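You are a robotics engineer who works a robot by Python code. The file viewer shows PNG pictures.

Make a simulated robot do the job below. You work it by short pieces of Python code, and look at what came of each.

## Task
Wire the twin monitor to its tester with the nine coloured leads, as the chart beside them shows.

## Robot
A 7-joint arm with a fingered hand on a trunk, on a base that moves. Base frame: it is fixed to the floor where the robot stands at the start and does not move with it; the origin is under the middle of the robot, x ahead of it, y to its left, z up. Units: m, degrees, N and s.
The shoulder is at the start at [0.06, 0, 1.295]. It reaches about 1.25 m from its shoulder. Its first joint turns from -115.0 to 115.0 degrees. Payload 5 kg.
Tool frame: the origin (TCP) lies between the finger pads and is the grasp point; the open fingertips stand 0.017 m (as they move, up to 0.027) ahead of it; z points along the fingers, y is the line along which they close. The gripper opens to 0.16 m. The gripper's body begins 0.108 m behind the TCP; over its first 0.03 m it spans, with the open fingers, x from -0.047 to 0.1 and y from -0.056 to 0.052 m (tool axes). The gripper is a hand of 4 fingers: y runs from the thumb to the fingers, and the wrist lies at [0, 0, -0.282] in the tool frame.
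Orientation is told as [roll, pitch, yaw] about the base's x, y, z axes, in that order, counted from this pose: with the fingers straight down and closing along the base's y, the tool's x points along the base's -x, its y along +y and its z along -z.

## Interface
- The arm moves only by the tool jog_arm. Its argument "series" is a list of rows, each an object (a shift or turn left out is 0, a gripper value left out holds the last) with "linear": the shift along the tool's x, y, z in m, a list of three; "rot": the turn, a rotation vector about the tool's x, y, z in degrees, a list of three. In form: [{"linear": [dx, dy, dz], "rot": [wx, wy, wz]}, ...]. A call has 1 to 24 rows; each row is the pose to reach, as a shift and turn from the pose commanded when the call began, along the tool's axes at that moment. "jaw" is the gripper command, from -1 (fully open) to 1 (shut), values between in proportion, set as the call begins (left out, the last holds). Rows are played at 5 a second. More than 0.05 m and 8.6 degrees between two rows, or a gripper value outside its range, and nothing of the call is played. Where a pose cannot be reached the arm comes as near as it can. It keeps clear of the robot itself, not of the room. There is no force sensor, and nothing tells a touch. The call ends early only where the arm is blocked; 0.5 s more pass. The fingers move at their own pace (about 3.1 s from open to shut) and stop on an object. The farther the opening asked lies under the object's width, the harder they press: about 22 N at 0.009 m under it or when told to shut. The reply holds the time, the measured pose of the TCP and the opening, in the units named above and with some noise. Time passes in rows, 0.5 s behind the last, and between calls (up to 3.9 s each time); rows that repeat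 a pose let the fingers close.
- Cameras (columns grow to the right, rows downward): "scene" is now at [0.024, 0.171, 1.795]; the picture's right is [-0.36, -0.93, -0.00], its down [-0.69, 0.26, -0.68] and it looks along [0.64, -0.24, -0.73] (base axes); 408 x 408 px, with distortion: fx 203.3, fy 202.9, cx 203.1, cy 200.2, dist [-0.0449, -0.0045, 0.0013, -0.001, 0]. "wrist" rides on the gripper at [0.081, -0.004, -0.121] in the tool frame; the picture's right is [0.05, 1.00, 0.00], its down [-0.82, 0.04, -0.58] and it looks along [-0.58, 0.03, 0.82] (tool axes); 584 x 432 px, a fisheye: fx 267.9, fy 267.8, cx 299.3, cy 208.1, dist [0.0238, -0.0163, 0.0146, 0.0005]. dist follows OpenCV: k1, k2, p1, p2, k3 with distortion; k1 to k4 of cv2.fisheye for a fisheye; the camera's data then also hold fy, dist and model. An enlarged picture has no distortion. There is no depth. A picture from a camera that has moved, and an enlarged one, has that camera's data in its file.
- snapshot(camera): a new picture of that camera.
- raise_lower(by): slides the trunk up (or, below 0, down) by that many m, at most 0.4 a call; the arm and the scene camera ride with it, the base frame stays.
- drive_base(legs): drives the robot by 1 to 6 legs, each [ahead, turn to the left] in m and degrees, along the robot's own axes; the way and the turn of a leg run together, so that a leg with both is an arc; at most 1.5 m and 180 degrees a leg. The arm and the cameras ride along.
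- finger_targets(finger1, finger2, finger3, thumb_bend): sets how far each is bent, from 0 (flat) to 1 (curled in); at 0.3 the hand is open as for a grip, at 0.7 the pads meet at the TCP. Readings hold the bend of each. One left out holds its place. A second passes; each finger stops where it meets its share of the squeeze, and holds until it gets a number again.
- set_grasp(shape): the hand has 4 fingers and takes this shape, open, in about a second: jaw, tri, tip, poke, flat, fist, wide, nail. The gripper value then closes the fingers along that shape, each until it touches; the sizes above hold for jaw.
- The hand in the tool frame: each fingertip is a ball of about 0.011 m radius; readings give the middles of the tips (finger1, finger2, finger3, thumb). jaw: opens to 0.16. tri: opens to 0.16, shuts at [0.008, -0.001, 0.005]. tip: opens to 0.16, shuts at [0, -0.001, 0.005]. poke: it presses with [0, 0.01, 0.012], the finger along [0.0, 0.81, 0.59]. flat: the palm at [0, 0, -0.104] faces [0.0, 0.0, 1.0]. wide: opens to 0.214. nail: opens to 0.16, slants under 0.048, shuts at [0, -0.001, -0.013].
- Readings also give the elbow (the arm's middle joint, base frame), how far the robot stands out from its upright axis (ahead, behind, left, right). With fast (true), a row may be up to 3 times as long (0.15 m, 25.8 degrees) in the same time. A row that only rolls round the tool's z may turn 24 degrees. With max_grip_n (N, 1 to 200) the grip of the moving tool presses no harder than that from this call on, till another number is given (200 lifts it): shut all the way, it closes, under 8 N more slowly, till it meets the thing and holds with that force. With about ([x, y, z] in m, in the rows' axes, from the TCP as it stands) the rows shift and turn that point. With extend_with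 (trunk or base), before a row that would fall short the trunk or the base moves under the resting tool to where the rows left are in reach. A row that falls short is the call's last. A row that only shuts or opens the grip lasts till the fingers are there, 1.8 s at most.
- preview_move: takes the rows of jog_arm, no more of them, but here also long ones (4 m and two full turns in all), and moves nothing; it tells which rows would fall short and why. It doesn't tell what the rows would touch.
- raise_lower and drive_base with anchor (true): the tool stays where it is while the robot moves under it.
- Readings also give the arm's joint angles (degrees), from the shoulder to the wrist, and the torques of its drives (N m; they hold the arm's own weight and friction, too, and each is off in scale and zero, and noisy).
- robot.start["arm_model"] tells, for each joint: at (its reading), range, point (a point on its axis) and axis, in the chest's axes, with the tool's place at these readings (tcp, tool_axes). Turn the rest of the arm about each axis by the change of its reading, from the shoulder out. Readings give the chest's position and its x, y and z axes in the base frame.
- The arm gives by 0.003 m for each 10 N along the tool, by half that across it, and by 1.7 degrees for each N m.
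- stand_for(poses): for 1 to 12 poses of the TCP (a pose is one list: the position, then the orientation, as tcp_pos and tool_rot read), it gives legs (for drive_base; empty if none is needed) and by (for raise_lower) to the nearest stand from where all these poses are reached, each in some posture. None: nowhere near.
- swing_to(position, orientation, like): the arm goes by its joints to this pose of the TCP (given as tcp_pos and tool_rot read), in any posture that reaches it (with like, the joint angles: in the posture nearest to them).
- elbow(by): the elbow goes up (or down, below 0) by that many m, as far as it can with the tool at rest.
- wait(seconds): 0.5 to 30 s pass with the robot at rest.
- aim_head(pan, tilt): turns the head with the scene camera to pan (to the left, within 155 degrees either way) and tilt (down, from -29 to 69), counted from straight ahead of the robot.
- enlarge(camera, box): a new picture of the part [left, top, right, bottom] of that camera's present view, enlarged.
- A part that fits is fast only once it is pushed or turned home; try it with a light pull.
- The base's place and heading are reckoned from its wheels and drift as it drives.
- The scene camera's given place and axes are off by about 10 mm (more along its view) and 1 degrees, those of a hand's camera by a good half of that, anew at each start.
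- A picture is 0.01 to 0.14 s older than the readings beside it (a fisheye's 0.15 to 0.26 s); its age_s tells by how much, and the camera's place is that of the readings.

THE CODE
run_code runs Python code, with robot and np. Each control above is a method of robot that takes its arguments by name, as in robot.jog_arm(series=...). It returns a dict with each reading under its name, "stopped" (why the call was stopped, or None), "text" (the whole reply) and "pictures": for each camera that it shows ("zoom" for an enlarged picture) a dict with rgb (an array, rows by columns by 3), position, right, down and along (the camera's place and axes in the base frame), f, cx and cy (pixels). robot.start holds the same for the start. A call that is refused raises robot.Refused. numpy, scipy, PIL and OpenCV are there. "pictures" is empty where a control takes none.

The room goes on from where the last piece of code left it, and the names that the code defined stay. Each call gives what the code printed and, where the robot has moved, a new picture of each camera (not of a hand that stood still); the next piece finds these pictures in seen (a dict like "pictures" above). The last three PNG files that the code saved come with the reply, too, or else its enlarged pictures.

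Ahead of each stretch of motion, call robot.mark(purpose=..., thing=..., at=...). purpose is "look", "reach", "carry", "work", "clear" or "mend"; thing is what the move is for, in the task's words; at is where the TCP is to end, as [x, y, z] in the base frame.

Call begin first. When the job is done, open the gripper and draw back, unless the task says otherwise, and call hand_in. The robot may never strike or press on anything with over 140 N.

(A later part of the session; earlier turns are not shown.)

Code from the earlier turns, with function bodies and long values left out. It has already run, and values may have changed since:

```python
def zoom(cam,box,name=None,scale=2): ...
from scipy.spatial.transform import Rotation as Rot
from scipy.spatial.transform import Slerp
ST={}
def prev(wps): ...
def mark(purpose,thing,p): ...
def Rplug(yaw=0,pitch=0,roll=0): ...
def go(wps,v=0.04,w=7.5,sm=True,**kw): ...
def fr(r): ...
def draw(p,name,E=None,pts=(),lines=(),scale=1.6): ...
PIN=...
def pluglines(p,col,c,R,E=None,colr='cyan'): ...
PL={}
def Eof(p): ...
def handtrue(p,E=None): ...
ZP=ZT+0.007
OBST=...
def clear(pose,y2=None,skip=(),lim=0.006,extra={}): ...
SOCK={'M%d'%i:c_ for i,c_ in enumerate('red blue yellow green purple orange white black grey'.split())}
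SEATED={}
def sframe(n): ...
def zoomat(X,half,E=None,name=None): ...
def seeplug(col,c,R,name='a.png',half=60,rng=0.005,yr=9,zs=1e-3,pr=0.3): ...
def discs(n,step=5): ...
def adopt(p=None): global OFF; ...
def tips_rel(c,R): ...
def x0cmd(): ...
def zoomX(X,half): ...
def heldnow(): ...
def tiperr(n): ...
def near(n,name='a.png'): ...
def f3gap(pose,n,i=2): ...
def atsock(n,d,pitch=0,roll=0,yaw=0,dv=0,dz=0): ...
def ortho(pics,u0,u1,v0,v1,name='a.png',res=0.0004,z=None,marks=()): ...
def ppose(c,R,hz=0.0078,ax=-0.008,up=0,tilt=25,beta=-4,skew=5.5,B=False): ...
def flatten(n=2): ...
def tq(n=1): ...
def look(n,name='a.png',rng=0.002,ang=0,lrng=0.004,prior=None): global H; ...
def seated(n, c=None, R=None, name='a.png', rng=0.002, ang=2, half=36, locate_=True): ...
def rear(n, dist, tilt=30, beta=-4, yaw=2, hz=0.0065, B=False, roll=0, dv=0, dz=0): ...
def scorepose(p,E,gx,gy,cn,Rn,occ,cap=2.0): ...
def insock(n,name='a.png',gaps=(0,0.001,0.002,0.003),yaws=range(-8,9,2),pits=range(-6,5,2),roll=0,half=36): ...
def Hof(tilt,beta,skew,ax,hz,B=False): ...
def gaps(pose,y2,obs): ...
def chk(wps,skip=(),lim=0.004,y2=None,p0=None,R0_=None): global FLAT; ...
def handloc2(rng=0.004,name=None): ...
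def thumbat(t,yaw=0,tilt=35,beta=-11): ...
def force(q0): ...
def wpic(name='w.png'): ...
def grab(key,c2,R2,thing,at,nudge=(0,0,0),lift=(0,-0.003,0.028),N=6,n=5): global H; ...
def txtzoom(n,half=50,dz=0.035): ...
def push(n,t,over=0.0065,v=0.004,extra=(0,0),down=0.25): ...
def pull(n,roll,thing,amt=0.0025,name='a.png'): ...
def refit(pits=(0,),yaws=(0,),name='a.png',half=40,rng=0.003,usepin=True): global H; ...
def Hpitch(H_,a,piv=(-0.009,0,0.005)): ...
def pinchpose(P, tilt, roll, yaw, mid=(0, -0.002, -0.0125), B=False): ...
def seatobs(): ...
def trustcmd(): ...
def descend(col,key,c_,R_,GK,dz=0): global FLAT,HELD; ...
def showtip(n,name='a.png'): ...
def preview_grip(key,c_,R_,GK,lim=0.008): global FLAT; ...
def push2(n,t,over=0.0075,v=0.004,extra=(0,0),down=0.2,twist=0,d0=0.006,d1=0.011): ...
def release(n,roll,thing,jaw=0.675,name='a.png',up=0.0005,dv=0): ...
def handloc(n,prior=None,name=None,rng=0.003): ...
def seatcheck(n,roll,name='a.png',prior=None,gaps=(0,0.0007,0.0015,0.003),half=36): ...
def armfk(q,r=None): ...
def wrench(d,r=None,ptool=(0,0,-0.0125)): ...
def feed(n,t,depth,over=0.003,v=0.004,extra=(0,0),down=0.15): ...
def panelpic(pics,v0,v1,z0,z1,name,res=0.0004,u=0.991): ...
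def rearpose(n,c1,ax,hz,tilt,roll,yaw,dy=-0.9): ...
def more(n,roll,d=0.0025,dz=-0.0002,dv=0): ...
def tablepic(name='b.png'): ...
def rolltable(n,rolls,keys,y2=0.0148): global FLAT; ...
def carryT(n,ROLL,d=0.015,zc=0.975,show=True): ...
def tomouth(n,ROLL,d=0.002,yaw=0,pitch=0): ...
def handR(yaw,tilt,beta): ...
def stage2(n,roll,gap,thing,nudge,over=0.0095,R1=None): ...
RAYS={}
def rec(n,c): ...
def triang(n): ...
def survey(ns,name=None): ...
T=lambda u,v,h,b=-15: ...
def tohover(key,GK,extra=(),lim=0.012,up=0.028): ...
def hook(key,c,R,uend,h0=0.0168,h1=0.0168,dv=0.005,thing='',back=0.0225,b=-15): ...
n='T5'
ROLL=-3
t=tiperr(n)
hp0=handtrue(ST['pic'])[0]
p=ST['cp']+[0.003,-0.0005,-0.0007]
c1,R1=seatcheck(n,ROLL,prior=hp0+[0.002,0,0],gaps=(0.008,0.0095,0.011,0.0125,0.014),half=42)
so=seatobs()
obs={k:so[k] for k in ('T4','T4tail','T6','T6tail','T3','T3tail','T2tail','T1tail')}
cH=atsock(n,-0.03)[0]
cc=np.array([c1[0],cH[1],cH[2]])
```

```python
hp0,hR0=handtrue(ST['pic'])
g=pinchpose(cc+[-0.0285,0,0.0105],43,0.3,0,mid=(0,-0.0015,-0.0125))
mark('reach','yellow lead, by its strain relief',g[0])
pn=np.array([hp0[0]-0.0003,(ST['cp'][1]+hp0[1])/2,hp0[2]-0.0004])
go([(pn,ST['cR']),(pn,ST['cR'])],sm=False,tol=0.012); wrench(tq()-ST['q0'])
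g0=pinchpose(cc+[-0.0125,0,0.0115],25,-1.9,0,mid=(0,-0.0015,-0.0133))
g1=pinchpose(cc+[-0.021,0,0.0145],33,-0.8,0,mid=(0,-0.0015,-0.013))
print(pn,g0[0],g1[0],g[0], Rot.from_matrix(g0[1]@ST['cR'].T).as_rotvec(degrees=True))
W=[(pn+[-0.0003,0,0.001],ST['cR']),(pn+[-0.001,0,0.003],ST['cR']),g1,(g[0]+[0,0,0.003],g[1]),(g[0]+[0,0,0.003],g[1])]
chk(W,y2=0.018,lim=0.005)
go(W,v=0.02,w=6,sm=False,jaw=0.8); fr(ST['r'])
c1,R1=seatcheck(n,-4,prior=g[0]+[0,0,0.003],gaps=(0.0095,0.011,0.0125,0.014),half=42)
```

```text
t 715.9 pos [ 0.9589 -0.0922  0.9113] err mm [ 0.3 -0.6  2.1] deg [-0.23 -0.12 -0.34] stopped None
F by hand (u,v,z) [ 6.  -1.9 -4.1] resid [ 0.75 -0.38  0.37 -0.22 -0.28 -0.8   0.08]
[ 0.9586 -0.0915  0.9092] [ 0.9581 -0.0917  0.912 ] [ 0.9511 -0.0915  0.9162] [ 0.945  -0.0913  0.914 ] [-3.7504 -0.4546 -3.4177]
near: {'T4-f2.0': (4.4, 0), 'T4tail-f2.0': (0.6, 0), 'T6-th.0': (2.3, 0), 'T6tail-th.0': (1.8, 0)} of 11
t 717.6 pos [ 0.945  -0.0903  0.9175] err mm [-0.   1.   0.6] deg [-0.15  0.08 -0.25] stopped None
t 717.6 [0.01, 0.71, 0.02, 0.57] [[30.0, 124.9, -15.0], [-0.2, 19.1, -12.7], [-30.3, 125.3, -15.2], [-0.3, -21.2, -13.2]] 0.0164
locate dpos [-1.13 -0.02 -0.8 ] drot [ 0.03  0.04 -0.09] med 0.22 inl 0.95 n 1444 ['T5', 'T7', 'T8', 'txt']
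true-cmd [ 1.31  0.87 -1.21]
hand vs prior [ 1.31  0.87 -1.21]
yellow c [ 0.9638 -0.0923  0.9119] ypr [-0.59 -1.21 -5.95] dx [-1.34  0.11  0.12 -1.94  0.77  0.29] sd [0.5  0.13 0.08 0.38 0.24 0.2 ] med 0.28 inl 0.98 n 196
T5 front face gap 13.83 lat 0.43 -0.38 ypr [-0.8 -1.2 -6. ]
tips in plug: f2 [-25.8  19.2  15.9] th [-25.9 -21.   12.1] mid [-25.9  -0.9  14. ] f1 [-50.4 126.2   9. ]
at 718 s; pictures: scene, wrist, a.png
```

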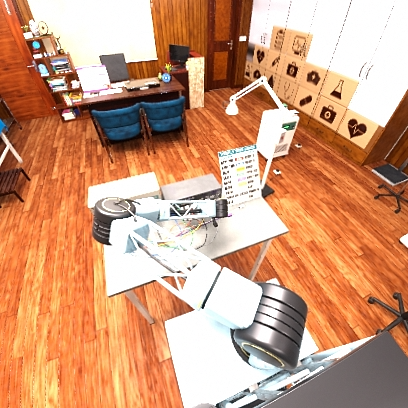

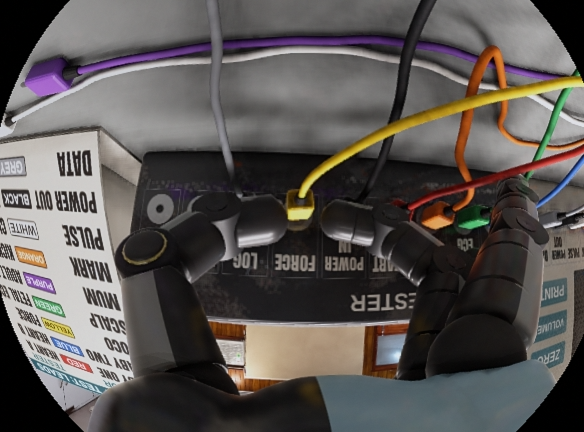

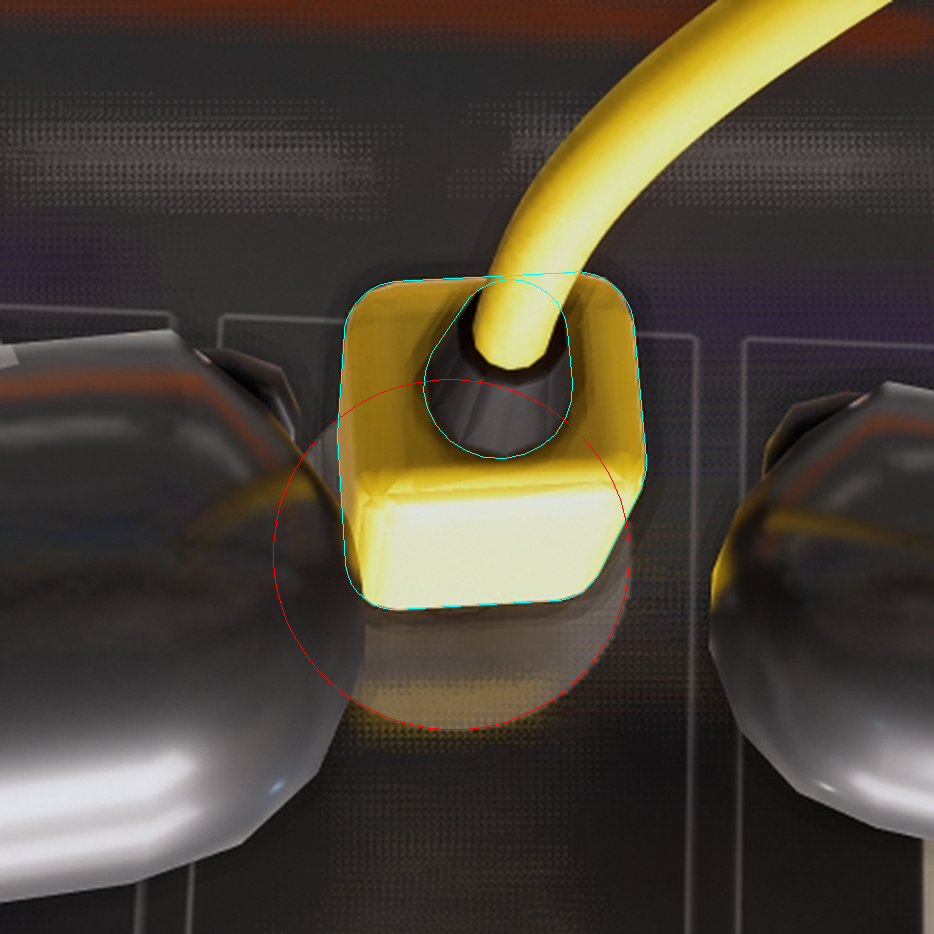

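```python
hp0=handtrue(ST['pic'])[0]
d=np.array([-0.0022,-0.0018,-0.0036]); p=ST['cp']+d
go([(p,ST['cR'])]*3,sm=False,jaw=0.9); fr(ST['r'])
c1,R1=seatcheck(n,-6,prior=hp0+d,gaps=(0.011,0.0125,0.014),half=42); q=tips_rel(c1,np.eye(3))
```

```text
t 718.6 pos [ 0.9421 -0.0938  0.9136] err mm [-0.7 -0.7  0.2] deg [-0.07  0.23 -0.23] stopped None
t 718.6 [0.03, 0.73, 0.03, 0.58] [[30.3, 122.3, -13.1], [0.1, 14.7, -12.7], [-30.0, 123.1, -13.7], [0.5, -18.2, -14.3]] 0.0107
locate dpos [-0.5   1.12  0.33] drot [-0.02 -0.04  0.11] med 0.21 inl 0.96 n 1458 ['T5', 'T7', 'T8', 'txt']
true-cmd [ 1.31  0.81 -0.23]
hand vs prior [-0.   -0.06  0.98]
yellow c [ 0.9647 -0.0923  0.912 ] ypr [-0.75 -0.89 -6.21] dx [-0.51 -0.02 -0.02 -0.21  0.1   0.07] sd [0.91 0.36 0.1  0.59 0.37 0.47] med 0.27 inl 0.93 n 109
T5 front face gap 13.00 lat 0.33 -0.35 ypr [-0.9 -0.9 -6.2]
tips in plug: f2 [-29.3  13.1  12.4] th [-30.3 -19.7   9.6] mid [-29.8  -3.3  11. ] f1 [-53.2 122.    4.6]
tips in plug: f2 [-29.2  14.7  10.4] th [-30.7 -18.2  11.2] mid [-30.   -1.7  10.8] f1 [-51.4 122.4  -9.4]
at 719 s; pictures: scene, wrist, a.png
```

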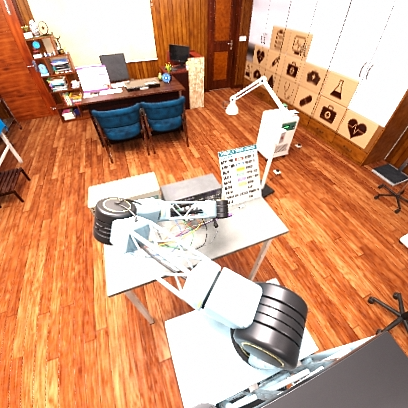

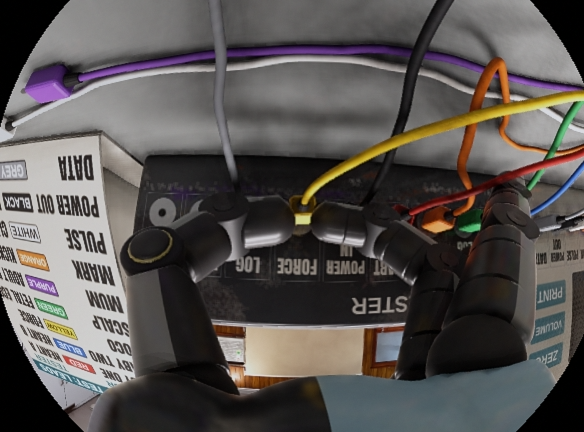

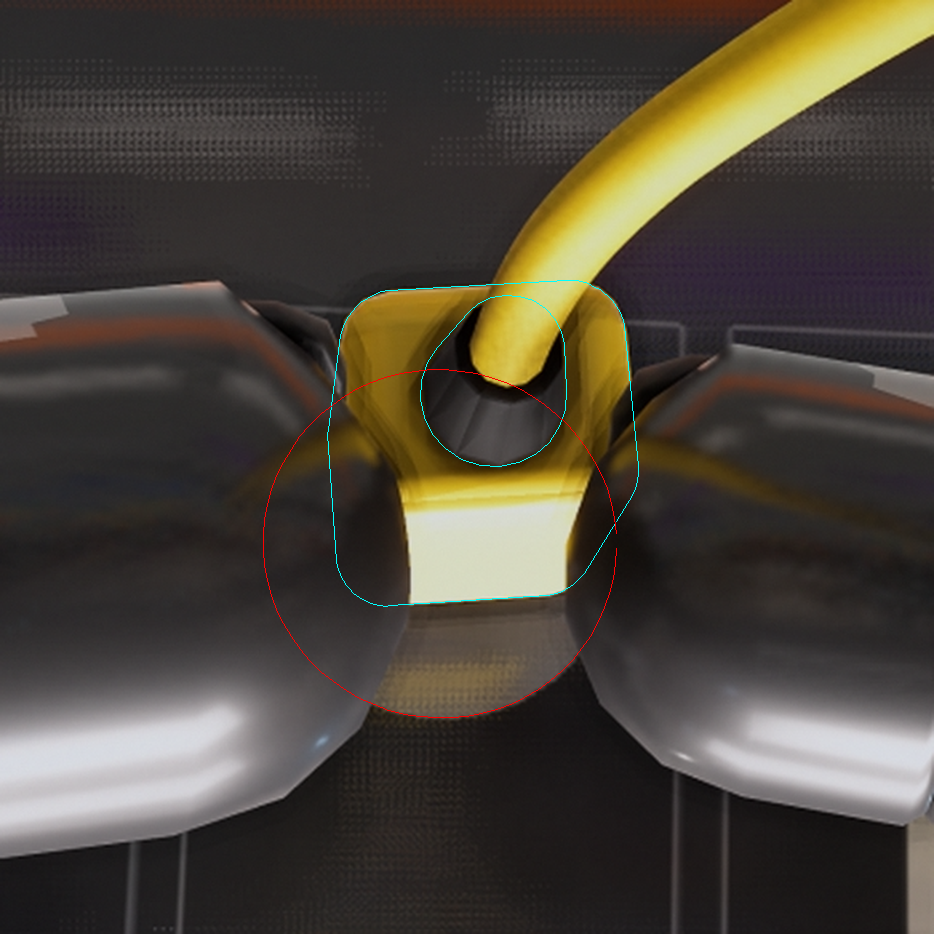

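```python
hp0=handtrue(ST['pic'])[0]
d=np.array([0.0009,0.0003,-0.0009]); p=ST['cp']+d
go([(p,ST['cR'])]*3,sm=False,jaw=1,max_grip_n=200); fr(ST['r']); flatten(3)
c1,R1=seatcheck(n,-6,prior=hp0+d,gaps=(0.011,0.0125,0.014),half=42); q=tips_rel(c1,np.eye(3))
```

```text
t 719.7 pos [ 0.9428 -0.0925  0.9131] err mm [-0.9  0.3  0.6] deg [-0.18  0.2  -0.19] stopped None
t 719.7 [0.06, 0.74, 0.06, 0.84] [[30.3, 118.1, -8.8], [-0.4, 9.4, -9.7], [-29.6, 119.1, -10.6], [0.7, -11.9, -13.0]] 0.0
t 720.7 [0.02, 0.74, 0.0, 0.85] [[30.9, 123.6, -13.2], [-0.4, 9.4, -9.7], [-30.0, 126.5, -17.1], [0.7, -11.9, -13.0]] 0.1235
locate dpos [-1.44  0.48 -0.27] drot [ 0.08 -0.02  0.05] med 0.21 inl 0.97 n 1292 ['T1', 'T2', 'T3', 'T7', 'T8', 'txt']
true-cmd [ 0.12  0.98 -0.55]
hand vs prior [-1.19  0.17 -0.32]
yellow c [ 0.9653 -0.094   0.9117] ypr [ 2.06 -1.54 -5.74] dx [ 0.05  0.    0.01  0.26  0.47 -0.08] sd [1.47 0.4  0.39 2.64 0.76 2.96] med 0.62 inl 0.60 n 20
T5 front face gap 12.44 lat -0.69 -0.56 ypr [ 1.9 -1.5 -5.7]
tips in plug: f2 [-27.1  11.7   9.6] th [-30.9  -9.5   9.2] mid [-29.    1.1   9.4] f1 [-48.5 128.    3.4]
tips in plug: f2 [-27.7  11.6   7.7] th [-30.8  -9.7   9.3] mid [-29.3   1.    8.5] f1 [-52.8 125.9 -10.7]
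at 721 s; pictures: scene, wrist, a.png
```

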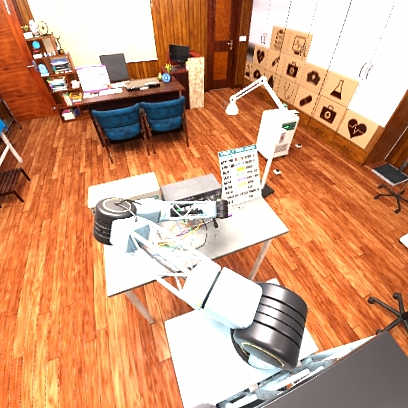

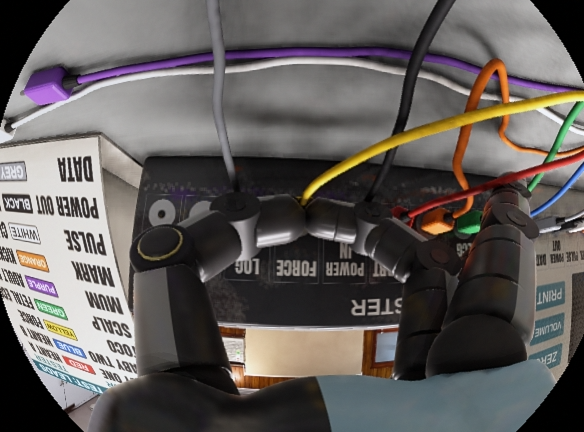

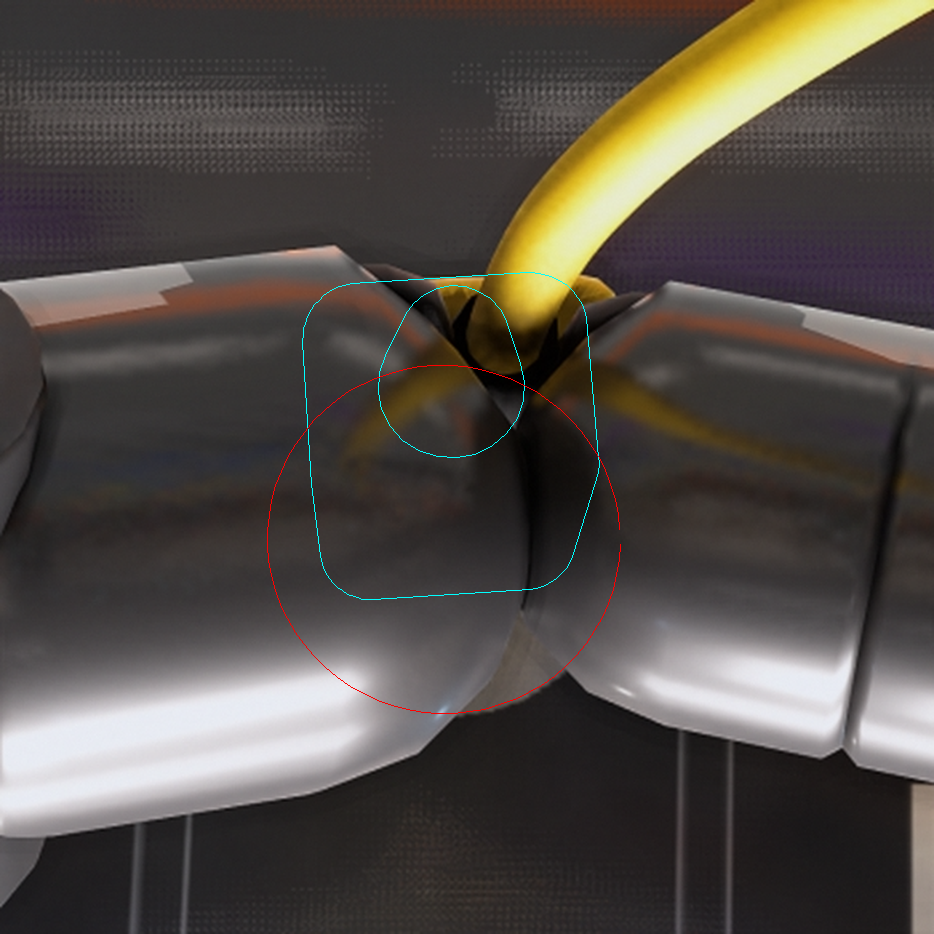

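```python
hpS=handtrue(ST['pic'])[0].copy(); ST['q0']=tq()
mark('work','yellow lead, home into the tester FORCE socket',hpS+[0.015,0,0])
p=ST['cp']+[0.019,0,-0.0008]
go([(p,ST['cR'],0.004),(p,ST['cR']),(p,ST['cR'])],sm=False,tol=0.018); fr(ST['r']); wrench(tq()-ST['q0'])
handloc(n,prior=hpS+[0.014,0,0],rng=0.005); print('hand moved',((handtrue(ST['pic'])[0]-hpS)*1000).round(2))
def showhome(n,gap=0,roll=0,half=42,name='a.png'):
    c_,R_=atsock(n,-PIN[SOCK[n]][0]+gap,roll=roll); z=zoomat(c_[None],half,E=Eof(ST['pic'])); E=Eof(z)
    draw(z,name,E=E,lines=pluglines(z,SOCK[n],c_,R_,E=E)[::2]+[(discs(n)[0][0],'red')])
showhome(n,0,-6)
FLAT=True; print(gaps(handtrue(ST['pic']),0.0105,obs)); FLAT=None
```

```text
t 722.2 pos [ 0.9572 -0.0936  0.9128] err mm [-5.5 -0.8  1.1] deg [-0.21  0.36 -0.09] stopped None
t 722.2 [0.02, 0.74, 0.0, 0.85] [[30.9, 123.6, -13.2], [-0.4, 9.3, -11.8], [-30.4, 127.1, -17.1], [0.0, -11.8, -14.2]] 0.1237
F by hand (u,v,z) [10.7 -0.7  0.3] resid [ 0.03 -0.08  0.08  0.01  0.06  0.07  0.09]
locate dpos [-2.03  0.92  0.58] drot [0.01 0.02 0.  ] med 0.24 inl 0.92 n 1223 ['T1', 'T2', 'T7', 'T8', 'txt']
true-cmd [-5.12  0.23  0.74]
hand moved [13.76 -0.75  0.5 ]
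T4 f2.0  10.6 | T4tail f2.0   1.4 | T6 th.0  11.6 | T6tail th.0   4.8 | T3 f2.1  26.1 | T3tail f2.1  22.4 | T2tail f1.0  10.3 | T1tail f1.0  11.3
at 722 s; pictures: scene, wrist, a.png
```

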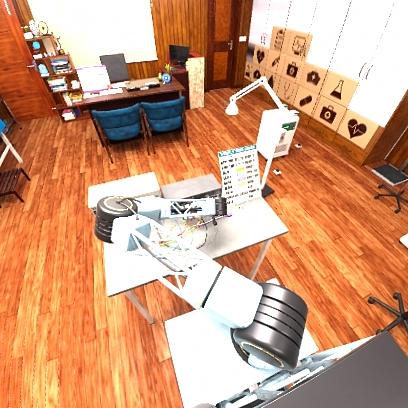

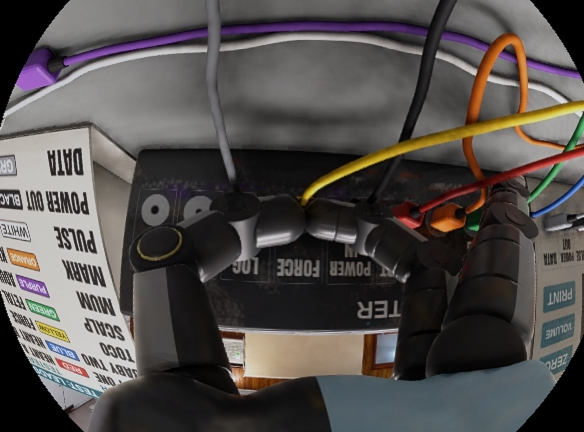

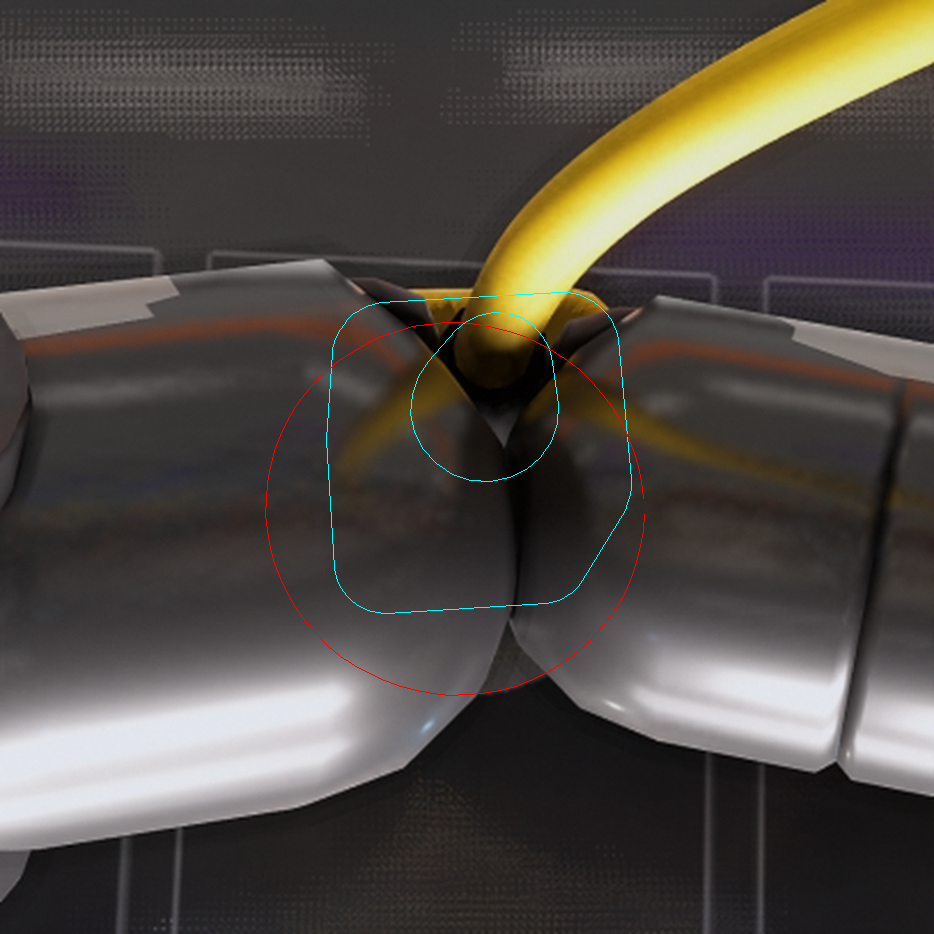

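```python
hp0=handtrue(ST['pic'])[0].copy()
p=ST['cp']+[0.0052,0,-0.0002]
go([(p,ST['cR'],0.003),(p,ST['cR']),(p,ST['cR'])],sm=False,tol=0.02); fr(ST['r']); wrench(tq()-ST['q0'])
handloc(n,prior=hp0+[0.001,0,0],rng=0.004); print('hand moved',((handtrue(ST['pic'])[0]-hpS)*1000).round(2))
showhome(n,0,-3)
```

```text
t 723.1 pos [ 0.9564 -0.0939  0.9129] err mm [-11.5  -1.1   1.4] deg [-0.23  0.57 -0.24] stopped None
t 723.1 [0.01, 0.74, 0.0, 0.86] [[29.7, 123.3, -14.5], [-0.6, 10.7, -11.5], [-30.4, 127.1, -17.1], [0.0, -11.8, -14.2]] 0.1242
F by hand (u,v,z) [23.  -3.2 -1.8] resid [ 0.36 -0.28  0.19 -0.07 -0.27 -0.28  0.12]
locate dpos [-0.42  0.51  0.12] drot [-0.01  0.    0.12] med 0.23 inl 0.94 n 1224 ['T1', 'T2', 'T7', 'T8', 'txt']
true-cmd [-9.45 -0.16  0.61]
hand moved [14.62 -1.14  0.16]
at 723 s; pictures: scene, wrist, a.png
```

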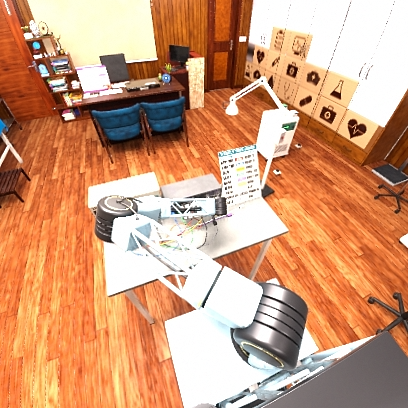

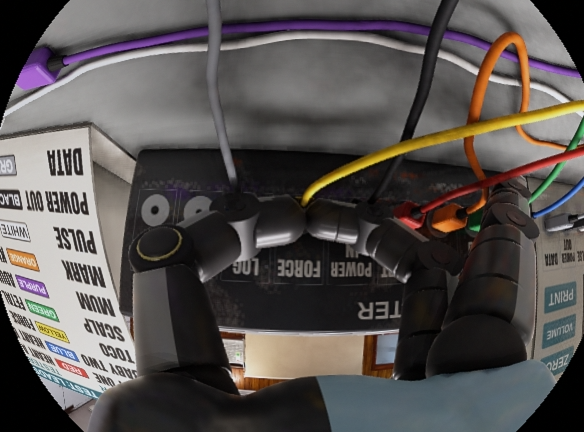

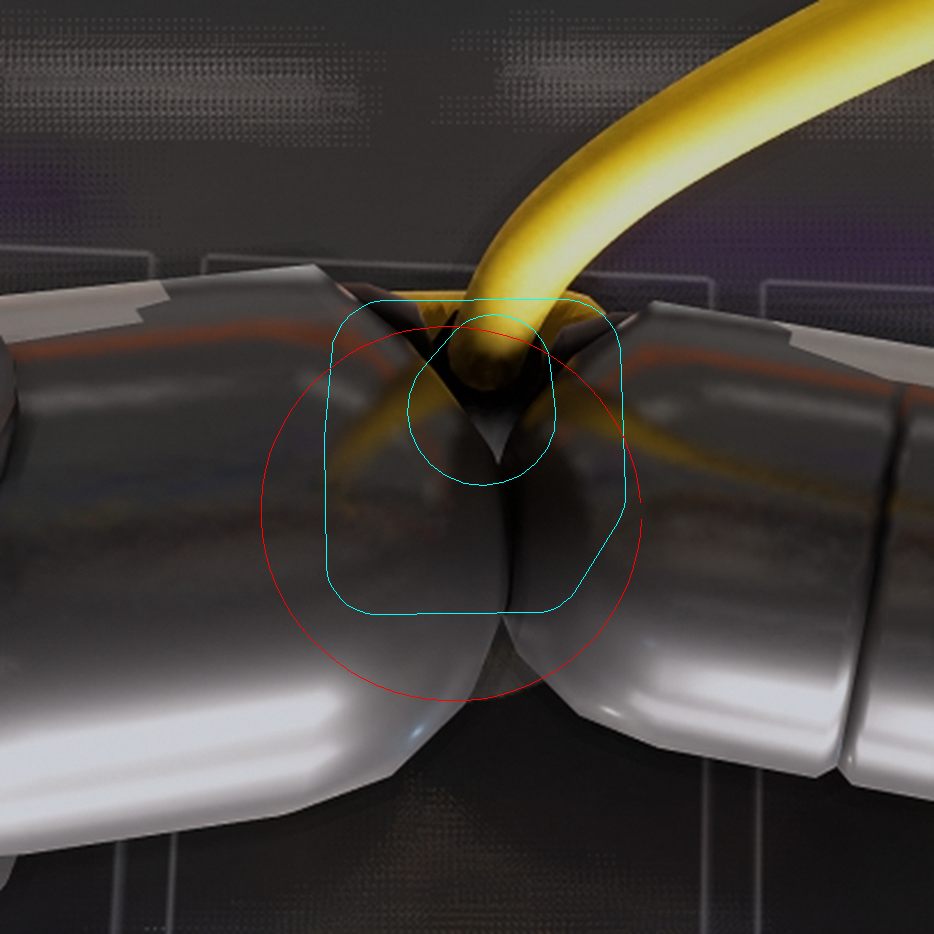

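```python
hp0=handtrue(ST['pic'])[0].copy()
mark('work','yellow lead at the tester FORCE socket, light pull',hp0-[0.002,0,0])
pp=np.array([hp0[0]-0.0048,(ST['cp'][1]+hp0[1])/2,(ST['cp'][2]+hp0[2])/2])
go([(pp,ST['cR'],0.006),(pp,ST['cR'])],sm=False,tol=0.014); wrench(tq()-ST['q0']); fr(ST['r'])
handloc(n,prior=hp0-[0.0015,0,0],rng=0.004); print('hand moved',((handtrue(ST['pic'])[0]-hpS)*1000).round(2))
showhome(n,0,-3)
```

```text
t 724.3 pos [ 0.9563 -0.0933  0.9129] err mm [ 2.7 -0.4  1.1] deg [-0.21  0.15 -0.1 ] stopped None
F by hand (u,v,z) [-5.9 -0.9 -2.8] resid [ 0.25 -0.37  0.32  0.   -0.01  0.11  0.03]
t 724.3 [0.01, 0.75, 0.0, 0.85] [[29.7, 123.3, -14.5], [-0.1, 8.5, -11.3], [-30.4, 127.1, -17.1], [0.0, -11.5, -13.1]] 0.1243
locate dpos [-1.71  0.89  0.3 ] drot [ 0.02 -0.04  0.06] med 0.24 inl 0.94 n 1230 ['T1', 'T2', 'T7', 'T8', 'txt']
true-cmd [3.43 0.79 0.63]
hand moved [13.26 -0.27  0.48]
at 724 s; pictures: scene, wrist, a.png
```

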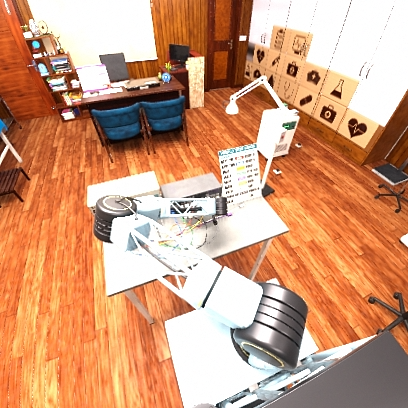

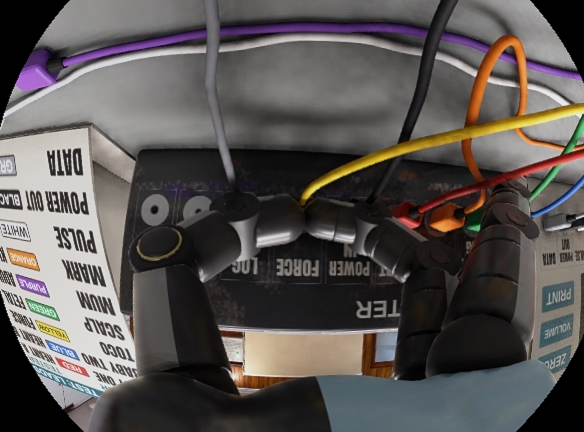

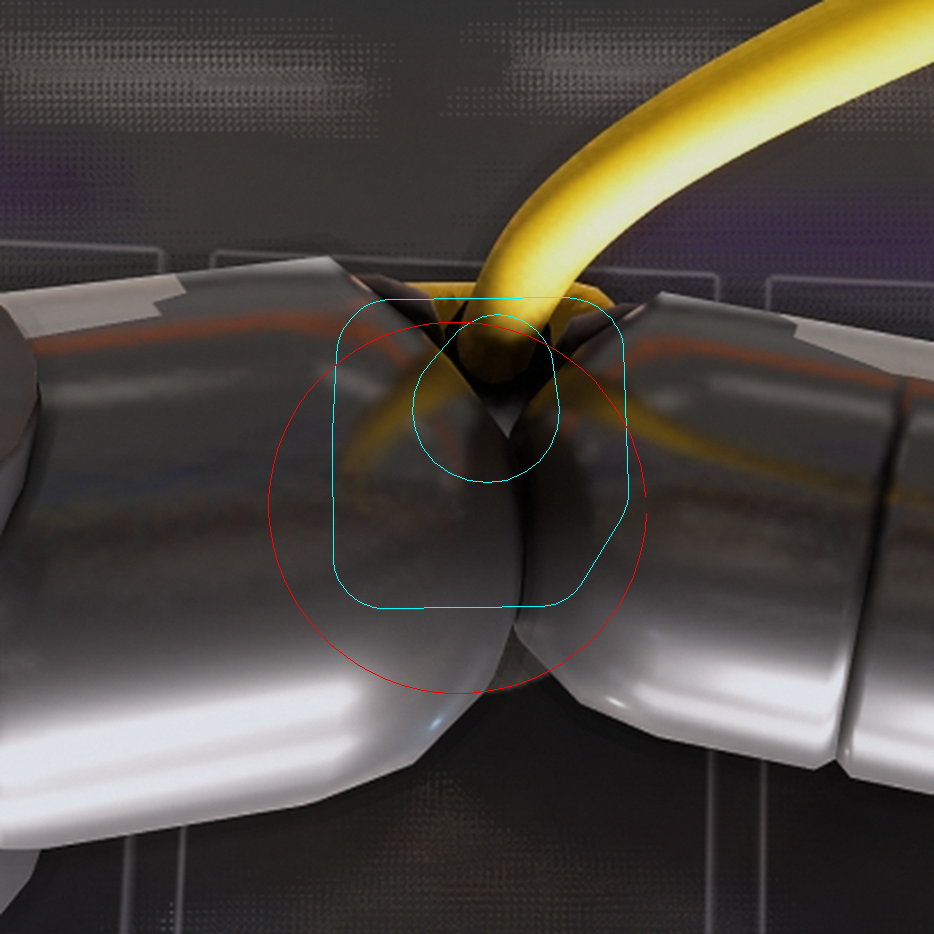

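```python
hp0=handtrue(ST['pic'])[0].copy(); pn=ST['cp']+[0.0028,0,0.0003]
mark('clear','yellow lead',pn+[-0.004,0,0.018])
W=[(pn,ST['cR']),(pn+[0,0,0.0005],ST['cR']),(pn+[-0.0005,0,0.004],ST['cR']),(pn+[-0.002,0,0.017],ST['cR'],0.02),(pn+[-0.002,0,0.017],ST['cR'])]
go(W,sm=False,jaw=0.8); fr(ST['r'])
c1,R1=seatcheck(n,-2,prior=pn+[-0.002,0,0.017],gaps=(0,0.0007,0.0015,0.003),half=40); rec(n,c1)
```

```text
t 725.8 pos [ 0.9543 -0.0923  0.9289] err mm [-0.1  0.6 -0.1] deg [-0.22  0.18 -0.09] stopped None
t 725.8 [0.03, 0.71, 0.02, 0.56] [[29.7, 121.6, -12.5], [-0.4, 18.4, -11.1], [-30.1, 123.8, -13.7], [0.6, -20.4, -13.5]] 0.0152
locate dpos [-1.72  0.37  0.32] drot [0.09 0.01 0.01] med 0.32 inl 0.86 n 1113 ['T4', 'T5', 'T6', 'T7', 'T8', 'txt']
true-cmd [ 0.6   1.18 -0.72]
hand vs prior [ 0.6   1.18 -0.72]
yellow c [ 0.9764 -0.0927  0.9126] ypr [ 0.07 -0.52 -3.3 ] dx [ 0.24  0.09  0.26 -1.3  -0.52 -0.15] sd [0.46 0.07 0.08 0.34 0.24 0.14] med 0.21 inl 0.98 n 227
T5 front face gap 1.26 lat 0.13 0.12 ypr [-0.1 -0.5 -3.3]
tips in plug: f2 [-28.4  18.   25.6] th [-30.8 -20.8  24.3] mid [-29.6  -1.4  24.9] f1 [-51.3 122.2  12.6]
at 726 s; pictures: scene, wrist, a.png
```

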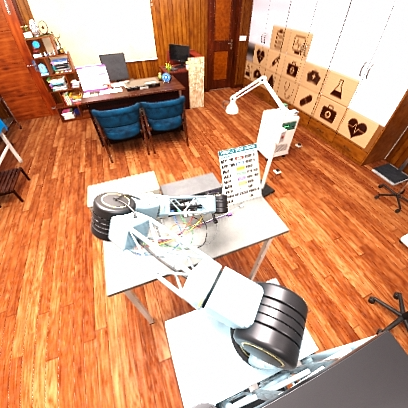

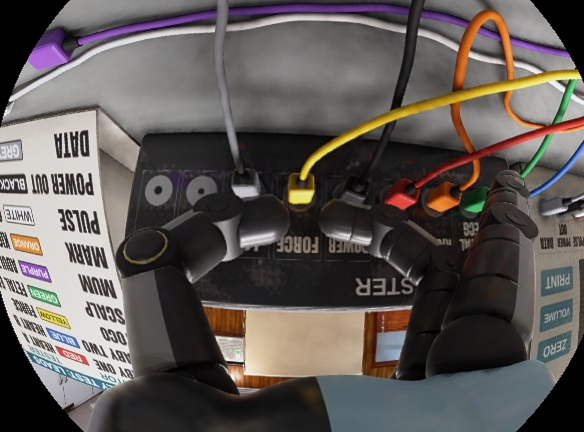

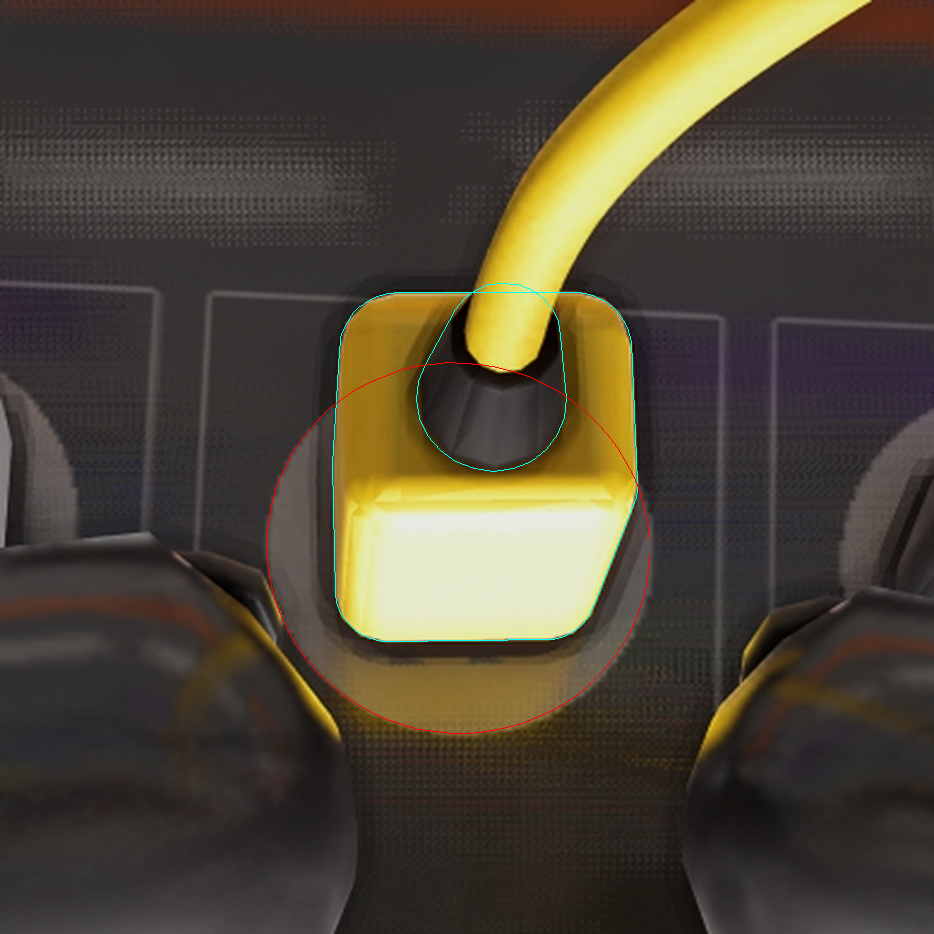

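```python
SEATED['T5']=(c1,R1)
survey(['T6','T4','T3','T2'],name='a.png')
for k in ('T6','T4','T3','T2'): triang(k)
print(RAYS['T5'])
zoom('wrist',[200,120,420,283],'b.png',1.8)
tablepic('c.png')
```

```text
grey c [ 0.9773 -0.1287  0.9115] ypr [ 0.54 -4.33 -0.3 ] dx [ 1.    0.23  0.23 -0.21 -2.33  1.35] sd [0.46 0.07 0.23 0.47 0.55 0.2 ] med 0.39 inl 0.89 n 178
T6 front face gap 0.50 lat 0.19 -0.06 ypr [ 0.4 -4.3 -0.3]
black c [ 0.9768 -0.0571  0.9127] ypr [ 0.89 -0.28 21.18] dx [-0.08  0.01  0.2   0.05 -0.37 -0.18] sd [0.52 0.05 0.31 0.4  0.76 0.18] med 0.23 inl 0.91 n 178
T4 front face gap 0.78 lat -0.13 0.17 ypr [ 0.7 -0.3 21.2]
red c [ 0.976  -0.0214  0.9129] ypr [ 0.97  0.29 21.57] dx [ 0.07 -0.08  0.26 -0.27 -0.74  0.06] sd [0.3  0.07 0.13 0.41 0.27 0.17] med 0.23 inl 0.85 n 278
T3 front face gap 1.42 lat -0.38 0.29 ypr [ 0.8  0.3 21.6]
orange c [0.976  0.0144 0.9127] ypr [ 0.88 -0.75 20.31] dx [-0.67 -0.39  0.51  0.47 -1.16 -0.97] sd [0.26 0.09 0.09 0.34 0.18 0.19] med 0.18 inl 0.98 n 302
T2 front face gap 1.35 lat -0.65 0.25 ypr [ 0.7 -0.8 20.3]
T6 views 3 gap 0.66 (sd 0.34) centre lat 0.26 -0.90
T4 views 4 gap -0.01 (sd 0.36) centre lat -0.21 -0.03
T3 views 4 gap 0.72 (sd 0.54) centre lat -0.36 0.27
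T2 views 3 gap 0.75 (sd 0.84) centre lat -0.59 -0.02
[(array([ 0.8069, -0.1017,  0.9632]), array([ 0.9764, -0.0927,  0.9126]))]
at 726 s; pictures: a.png, b.png, c.png
```

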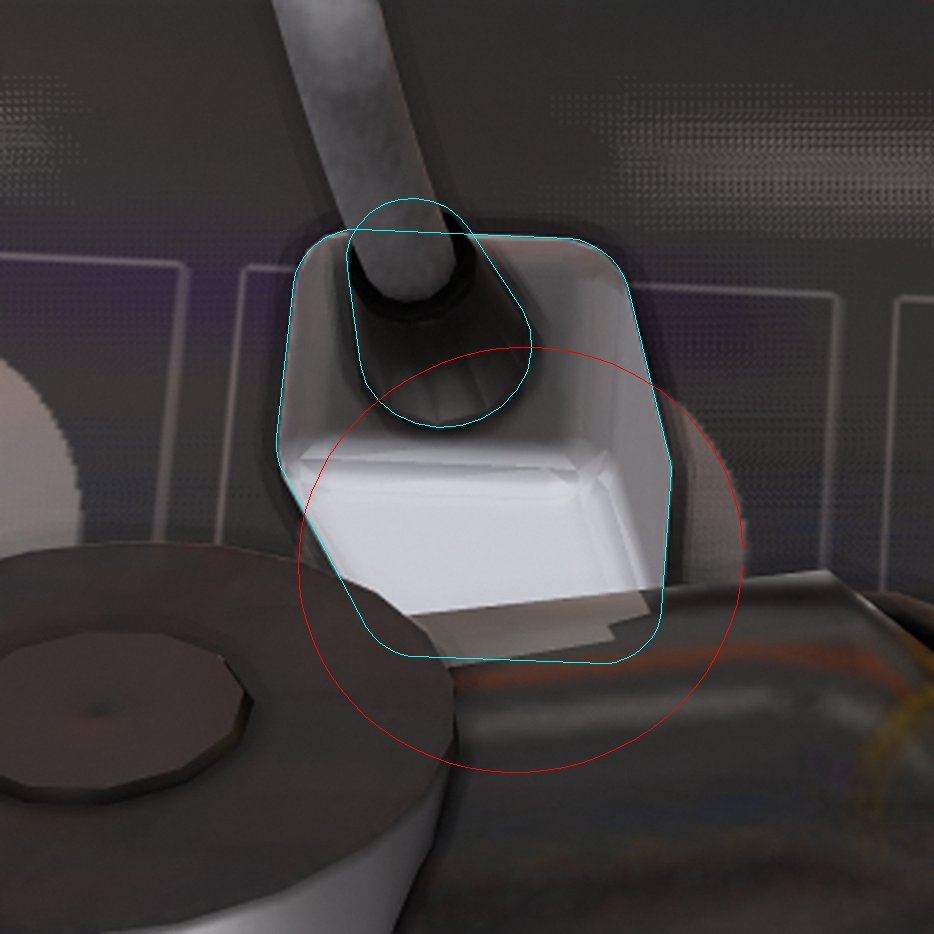

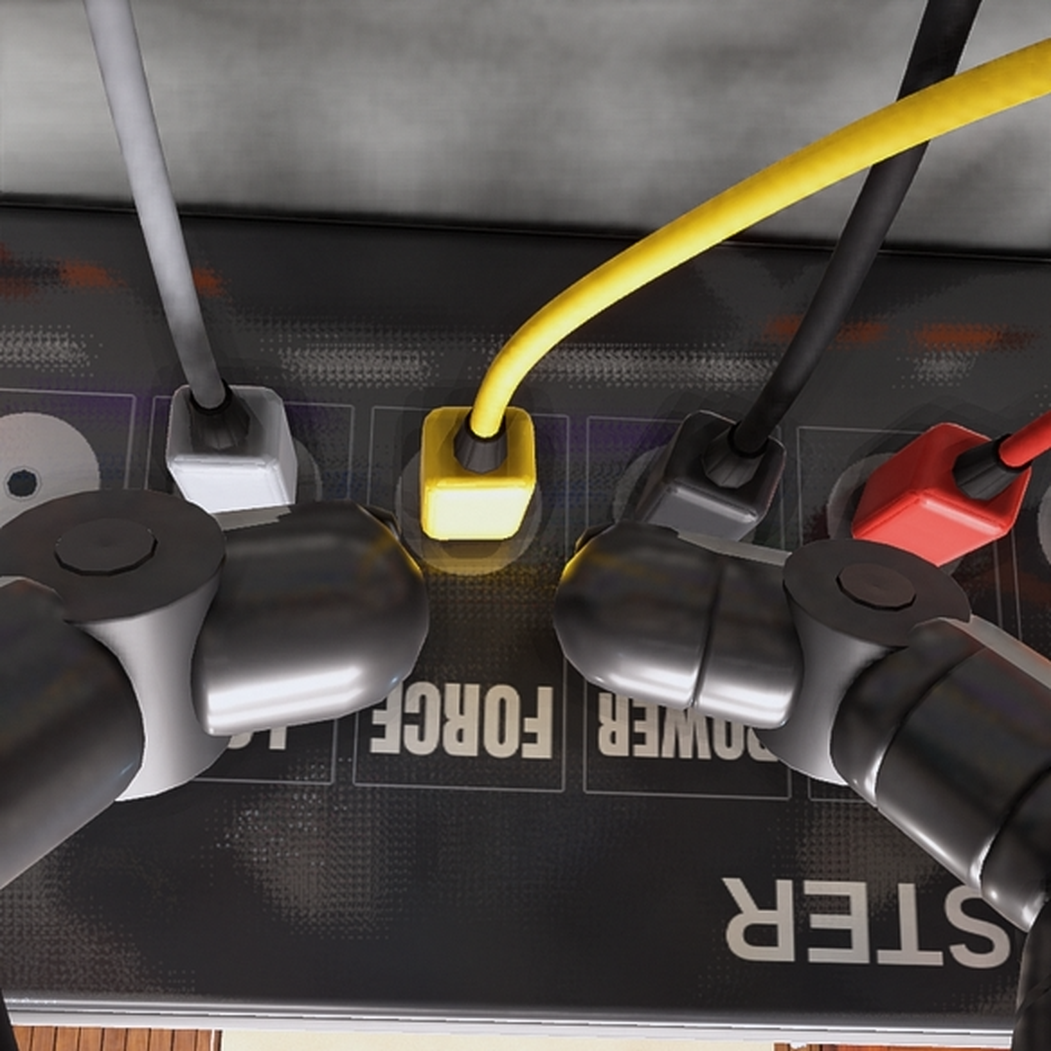

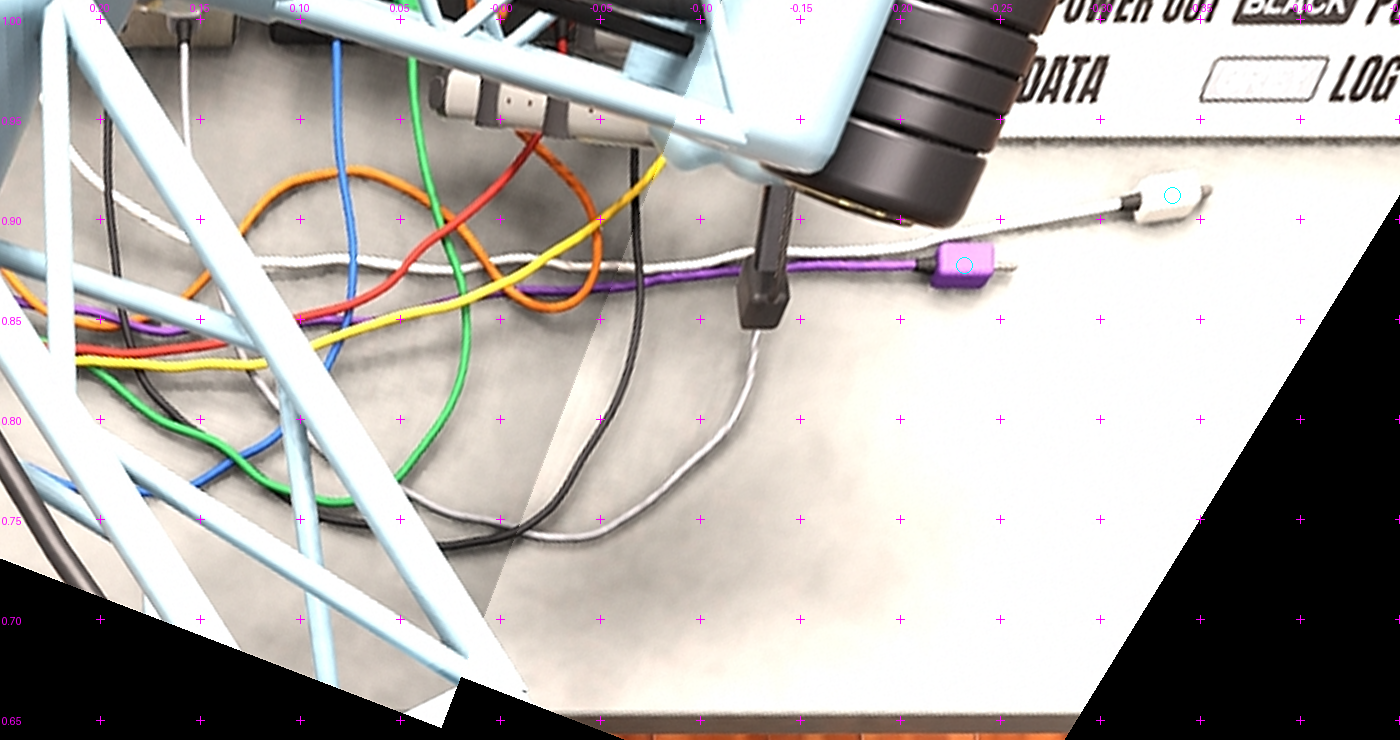

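```python
print({k:(np.round(v[0],3),np.round(v[2],3)) for k,v in OBST.items()})
key='purpleR'; c,R=PL[key]; print(c,Rot.from_matrix(R).as_euler('ZYX',degrees=True))
hk0=T(c[0]+0.023,c[1]+0.004,0.0186); print(hk0[0],hk0[1].round(2))
FLAT=True
print(clear(hk0,0.0205,lim=0.02,extra=seatobs()))
FLAT=None
GK=dict(hz=0.0072,ax=-0.0115,tilt=25.5,beta=-5.3,skew=2)
for u in (0.85,0.84,0.83,0.82):
    for yw in (-90,-100):
        print(u,yw,end=' '); preview_grip(key,np.array([u,-0.229,ZP]),Rplug(yw,0,0),GK,lim=0.02)
```

```text
{'table': (array([ 0.854, -0.008,  0.811]), array([0.196, 0.5  , 0.05 ])), 'monitor': (array([1.061, 0.303, 0.986]), array([0.07 , 0.171, 0.125])), 'tester': (array([ 1.062, -0.057,  0.928]), array([0.07 , 0.171, 0.067])), 'chart': (array([ 1.051, -0.375,  1.001]), array([0.02 , 0.131, 0.172]))}
[ 0.8775 -0.232   0.8678] [-90.   0.   0.]
[ 0.9037 -0.1993  0.8734] [[-0.88 -0.12  0.45]
 [ 0.    0.97  0.26]
 [-0.47  0.23 -0.85]]
['table-th.0 7.0', 'purpleR-th.0 3.4', 'purpleRpin-th.1 11.0', 'purpleRrel-th.0 11.5']
0.85 -90 {'hz': 0.0072, 'ax': -0.0115, 'tilt': 25.5, 'beta': -5.3, 'skew': 2} ['table-th.0 0.6', 'tester-f1.0 6.7', 'chart-f3.0 -1.1']
    table {'th': 0.6, 'f1': 2.3, 'f2': 3.7, 'f3': 29.1, 'cam': 57.4}
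0.85 -100 {'hz': 0.0072, 'ax': -0.0115, 'tilt': 25.5, 'beta': -5.3, 'skew': 2} ['table-th.0 0.6', 'tester-f1.0 0.2', 'chart-f3.0 -11.5']
    table {'th': 0.6, 'f1': 2.3, 'f2': 3.7, 'f3': 29.1, 'cam': 57.4}
0.84 -90 {'hz': 0.0072, 'ax': -0.0115, 'tilt': 25.5, 'beta': -5.3, 'skew': 2} ['table-th.0 0.6', 'tester-f3.0 16.7', 'chart-f3.0 0.5']
    table {'th': 0.6, 'f1': 2.3, 'f2': 3.7, 'f3': 29.1, 'cam': 57.4}
0.84 -100 {'hz': 0.0072, 'ax': -0.0115, 'tilt': 25.5, 'beta': -5.3, 'skew': 2} ['table-th.0 0.6', 'tester-f1.0 10.2', 'chart-f3.0 -2.7']
    table {'th': 0.6, 'f1': 2.3, 'f2': 3.7, 'f3': 29.1, 'cam': 57.4}
0.83 -90 {'hz': 0.0072, 'ax': -0.0115, 'tilt': 25.5, 'beta': -5.3, 'skew': 2} ['table-th.0 0.6', 'chart-f3.0 6.6']
    table {'th': 0.6, 'f1': 2.3, 'f2': 3.7, 'f3': 29.1, 'cam': 57.4}
0.83 -100 {'hz': 0.0072, 'ax': -0.0115, 'tilt': 25.5, 'beta': -5.3, 'skew': 2} ['table-th.0 0.6', 'chart-f3.0 6.0']
    table {'th': 0.6, 'f1': 2.3, 'f2': 3.7, 'f3': 29.1, 'cam': 57.4}
0.82 -90 {'hz': 0.0072, 'ax': -0.0115, 'tilt': 25.5, 'beta': -5.3, 'skew': 2} ['table-th.0 0.6', 'chart-f3.0 14.3']
    table {'th': 0.6, 'f1': 2.3, 'f2': 3.7, 'f3': 29.1, 'cam': 57.4}
0.82 -100 {'hz': 0.0072, 'ax': -0.0115, 'tilt': 25.5, 'beta': -5.3, 'skew': 2} ['table-th.0 0.6', 'chart-f3.0 14.7']
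    table {'th': 0.6, 'f1': 2.3, 'f2': 3.7, 'f3': 29.1, 'cam': 57.4}
at 726 s; pictures: none, as the robot has not moved
```

```python
adopt(); p0=ST['cp'].copy(); R_=ST['cR'].copy()
hv=(hk0[0]+[0,0,0.022],hk0[1]); sl=Slerp([0,1],Rot.from_matrix([R_,hv[1]]))
W=[(p0+[-0.005,-0.006,0.011],sl(0.1).as_matrix()),(np.array([0.925,-0.15,0.94]),sl(0.6).as_matrix()),(hv[0]+[0.002,0.006,0.018],sl(0.95).as_matrix()),hv,hv,hv]
print(prev(W)[:22]); chk(W,y2=0.0205,lim=0.015)
mark('reach','purple lead, to slide it clear of the tester',hk0[0])
go(W,v=0.025,w=6,jaw=0.72); fr(ST['r']); trustcmd()
c,R=seeplug('purple',*PL[key],zs=3e-3,half=60,rng=0.006)
```

```text
every row is in reach

near: {} of 29
t 728.2 pos [ 0.9045 -0.2001  0.895 ] err mm [ 0.8 -0.9 -0.4] deg [ 0.02 -0.34  0.2 ] stopped None
t 728.2 [0.03, 0.7, 0.02, 0.55] [[29.7, 121.6, -12.5], [0.6, 21.8, -10.6], [-30.1, 122.1, -13.0], [0.1, -23.9, -13.9]] 0.0208
purple c [ 0.878  -0.2325  0.868 ] ypr [-90.83   0.05  -0.01] dx [ 0.28 -0.9   0.23 -0.01  0.05 -0.83] sd [0.03 0.17 0.15 0.29 0.26 0.33] med 0.25 inl 0.92 n 320
at 728 s; pictures: scene, wrist, a.png
```

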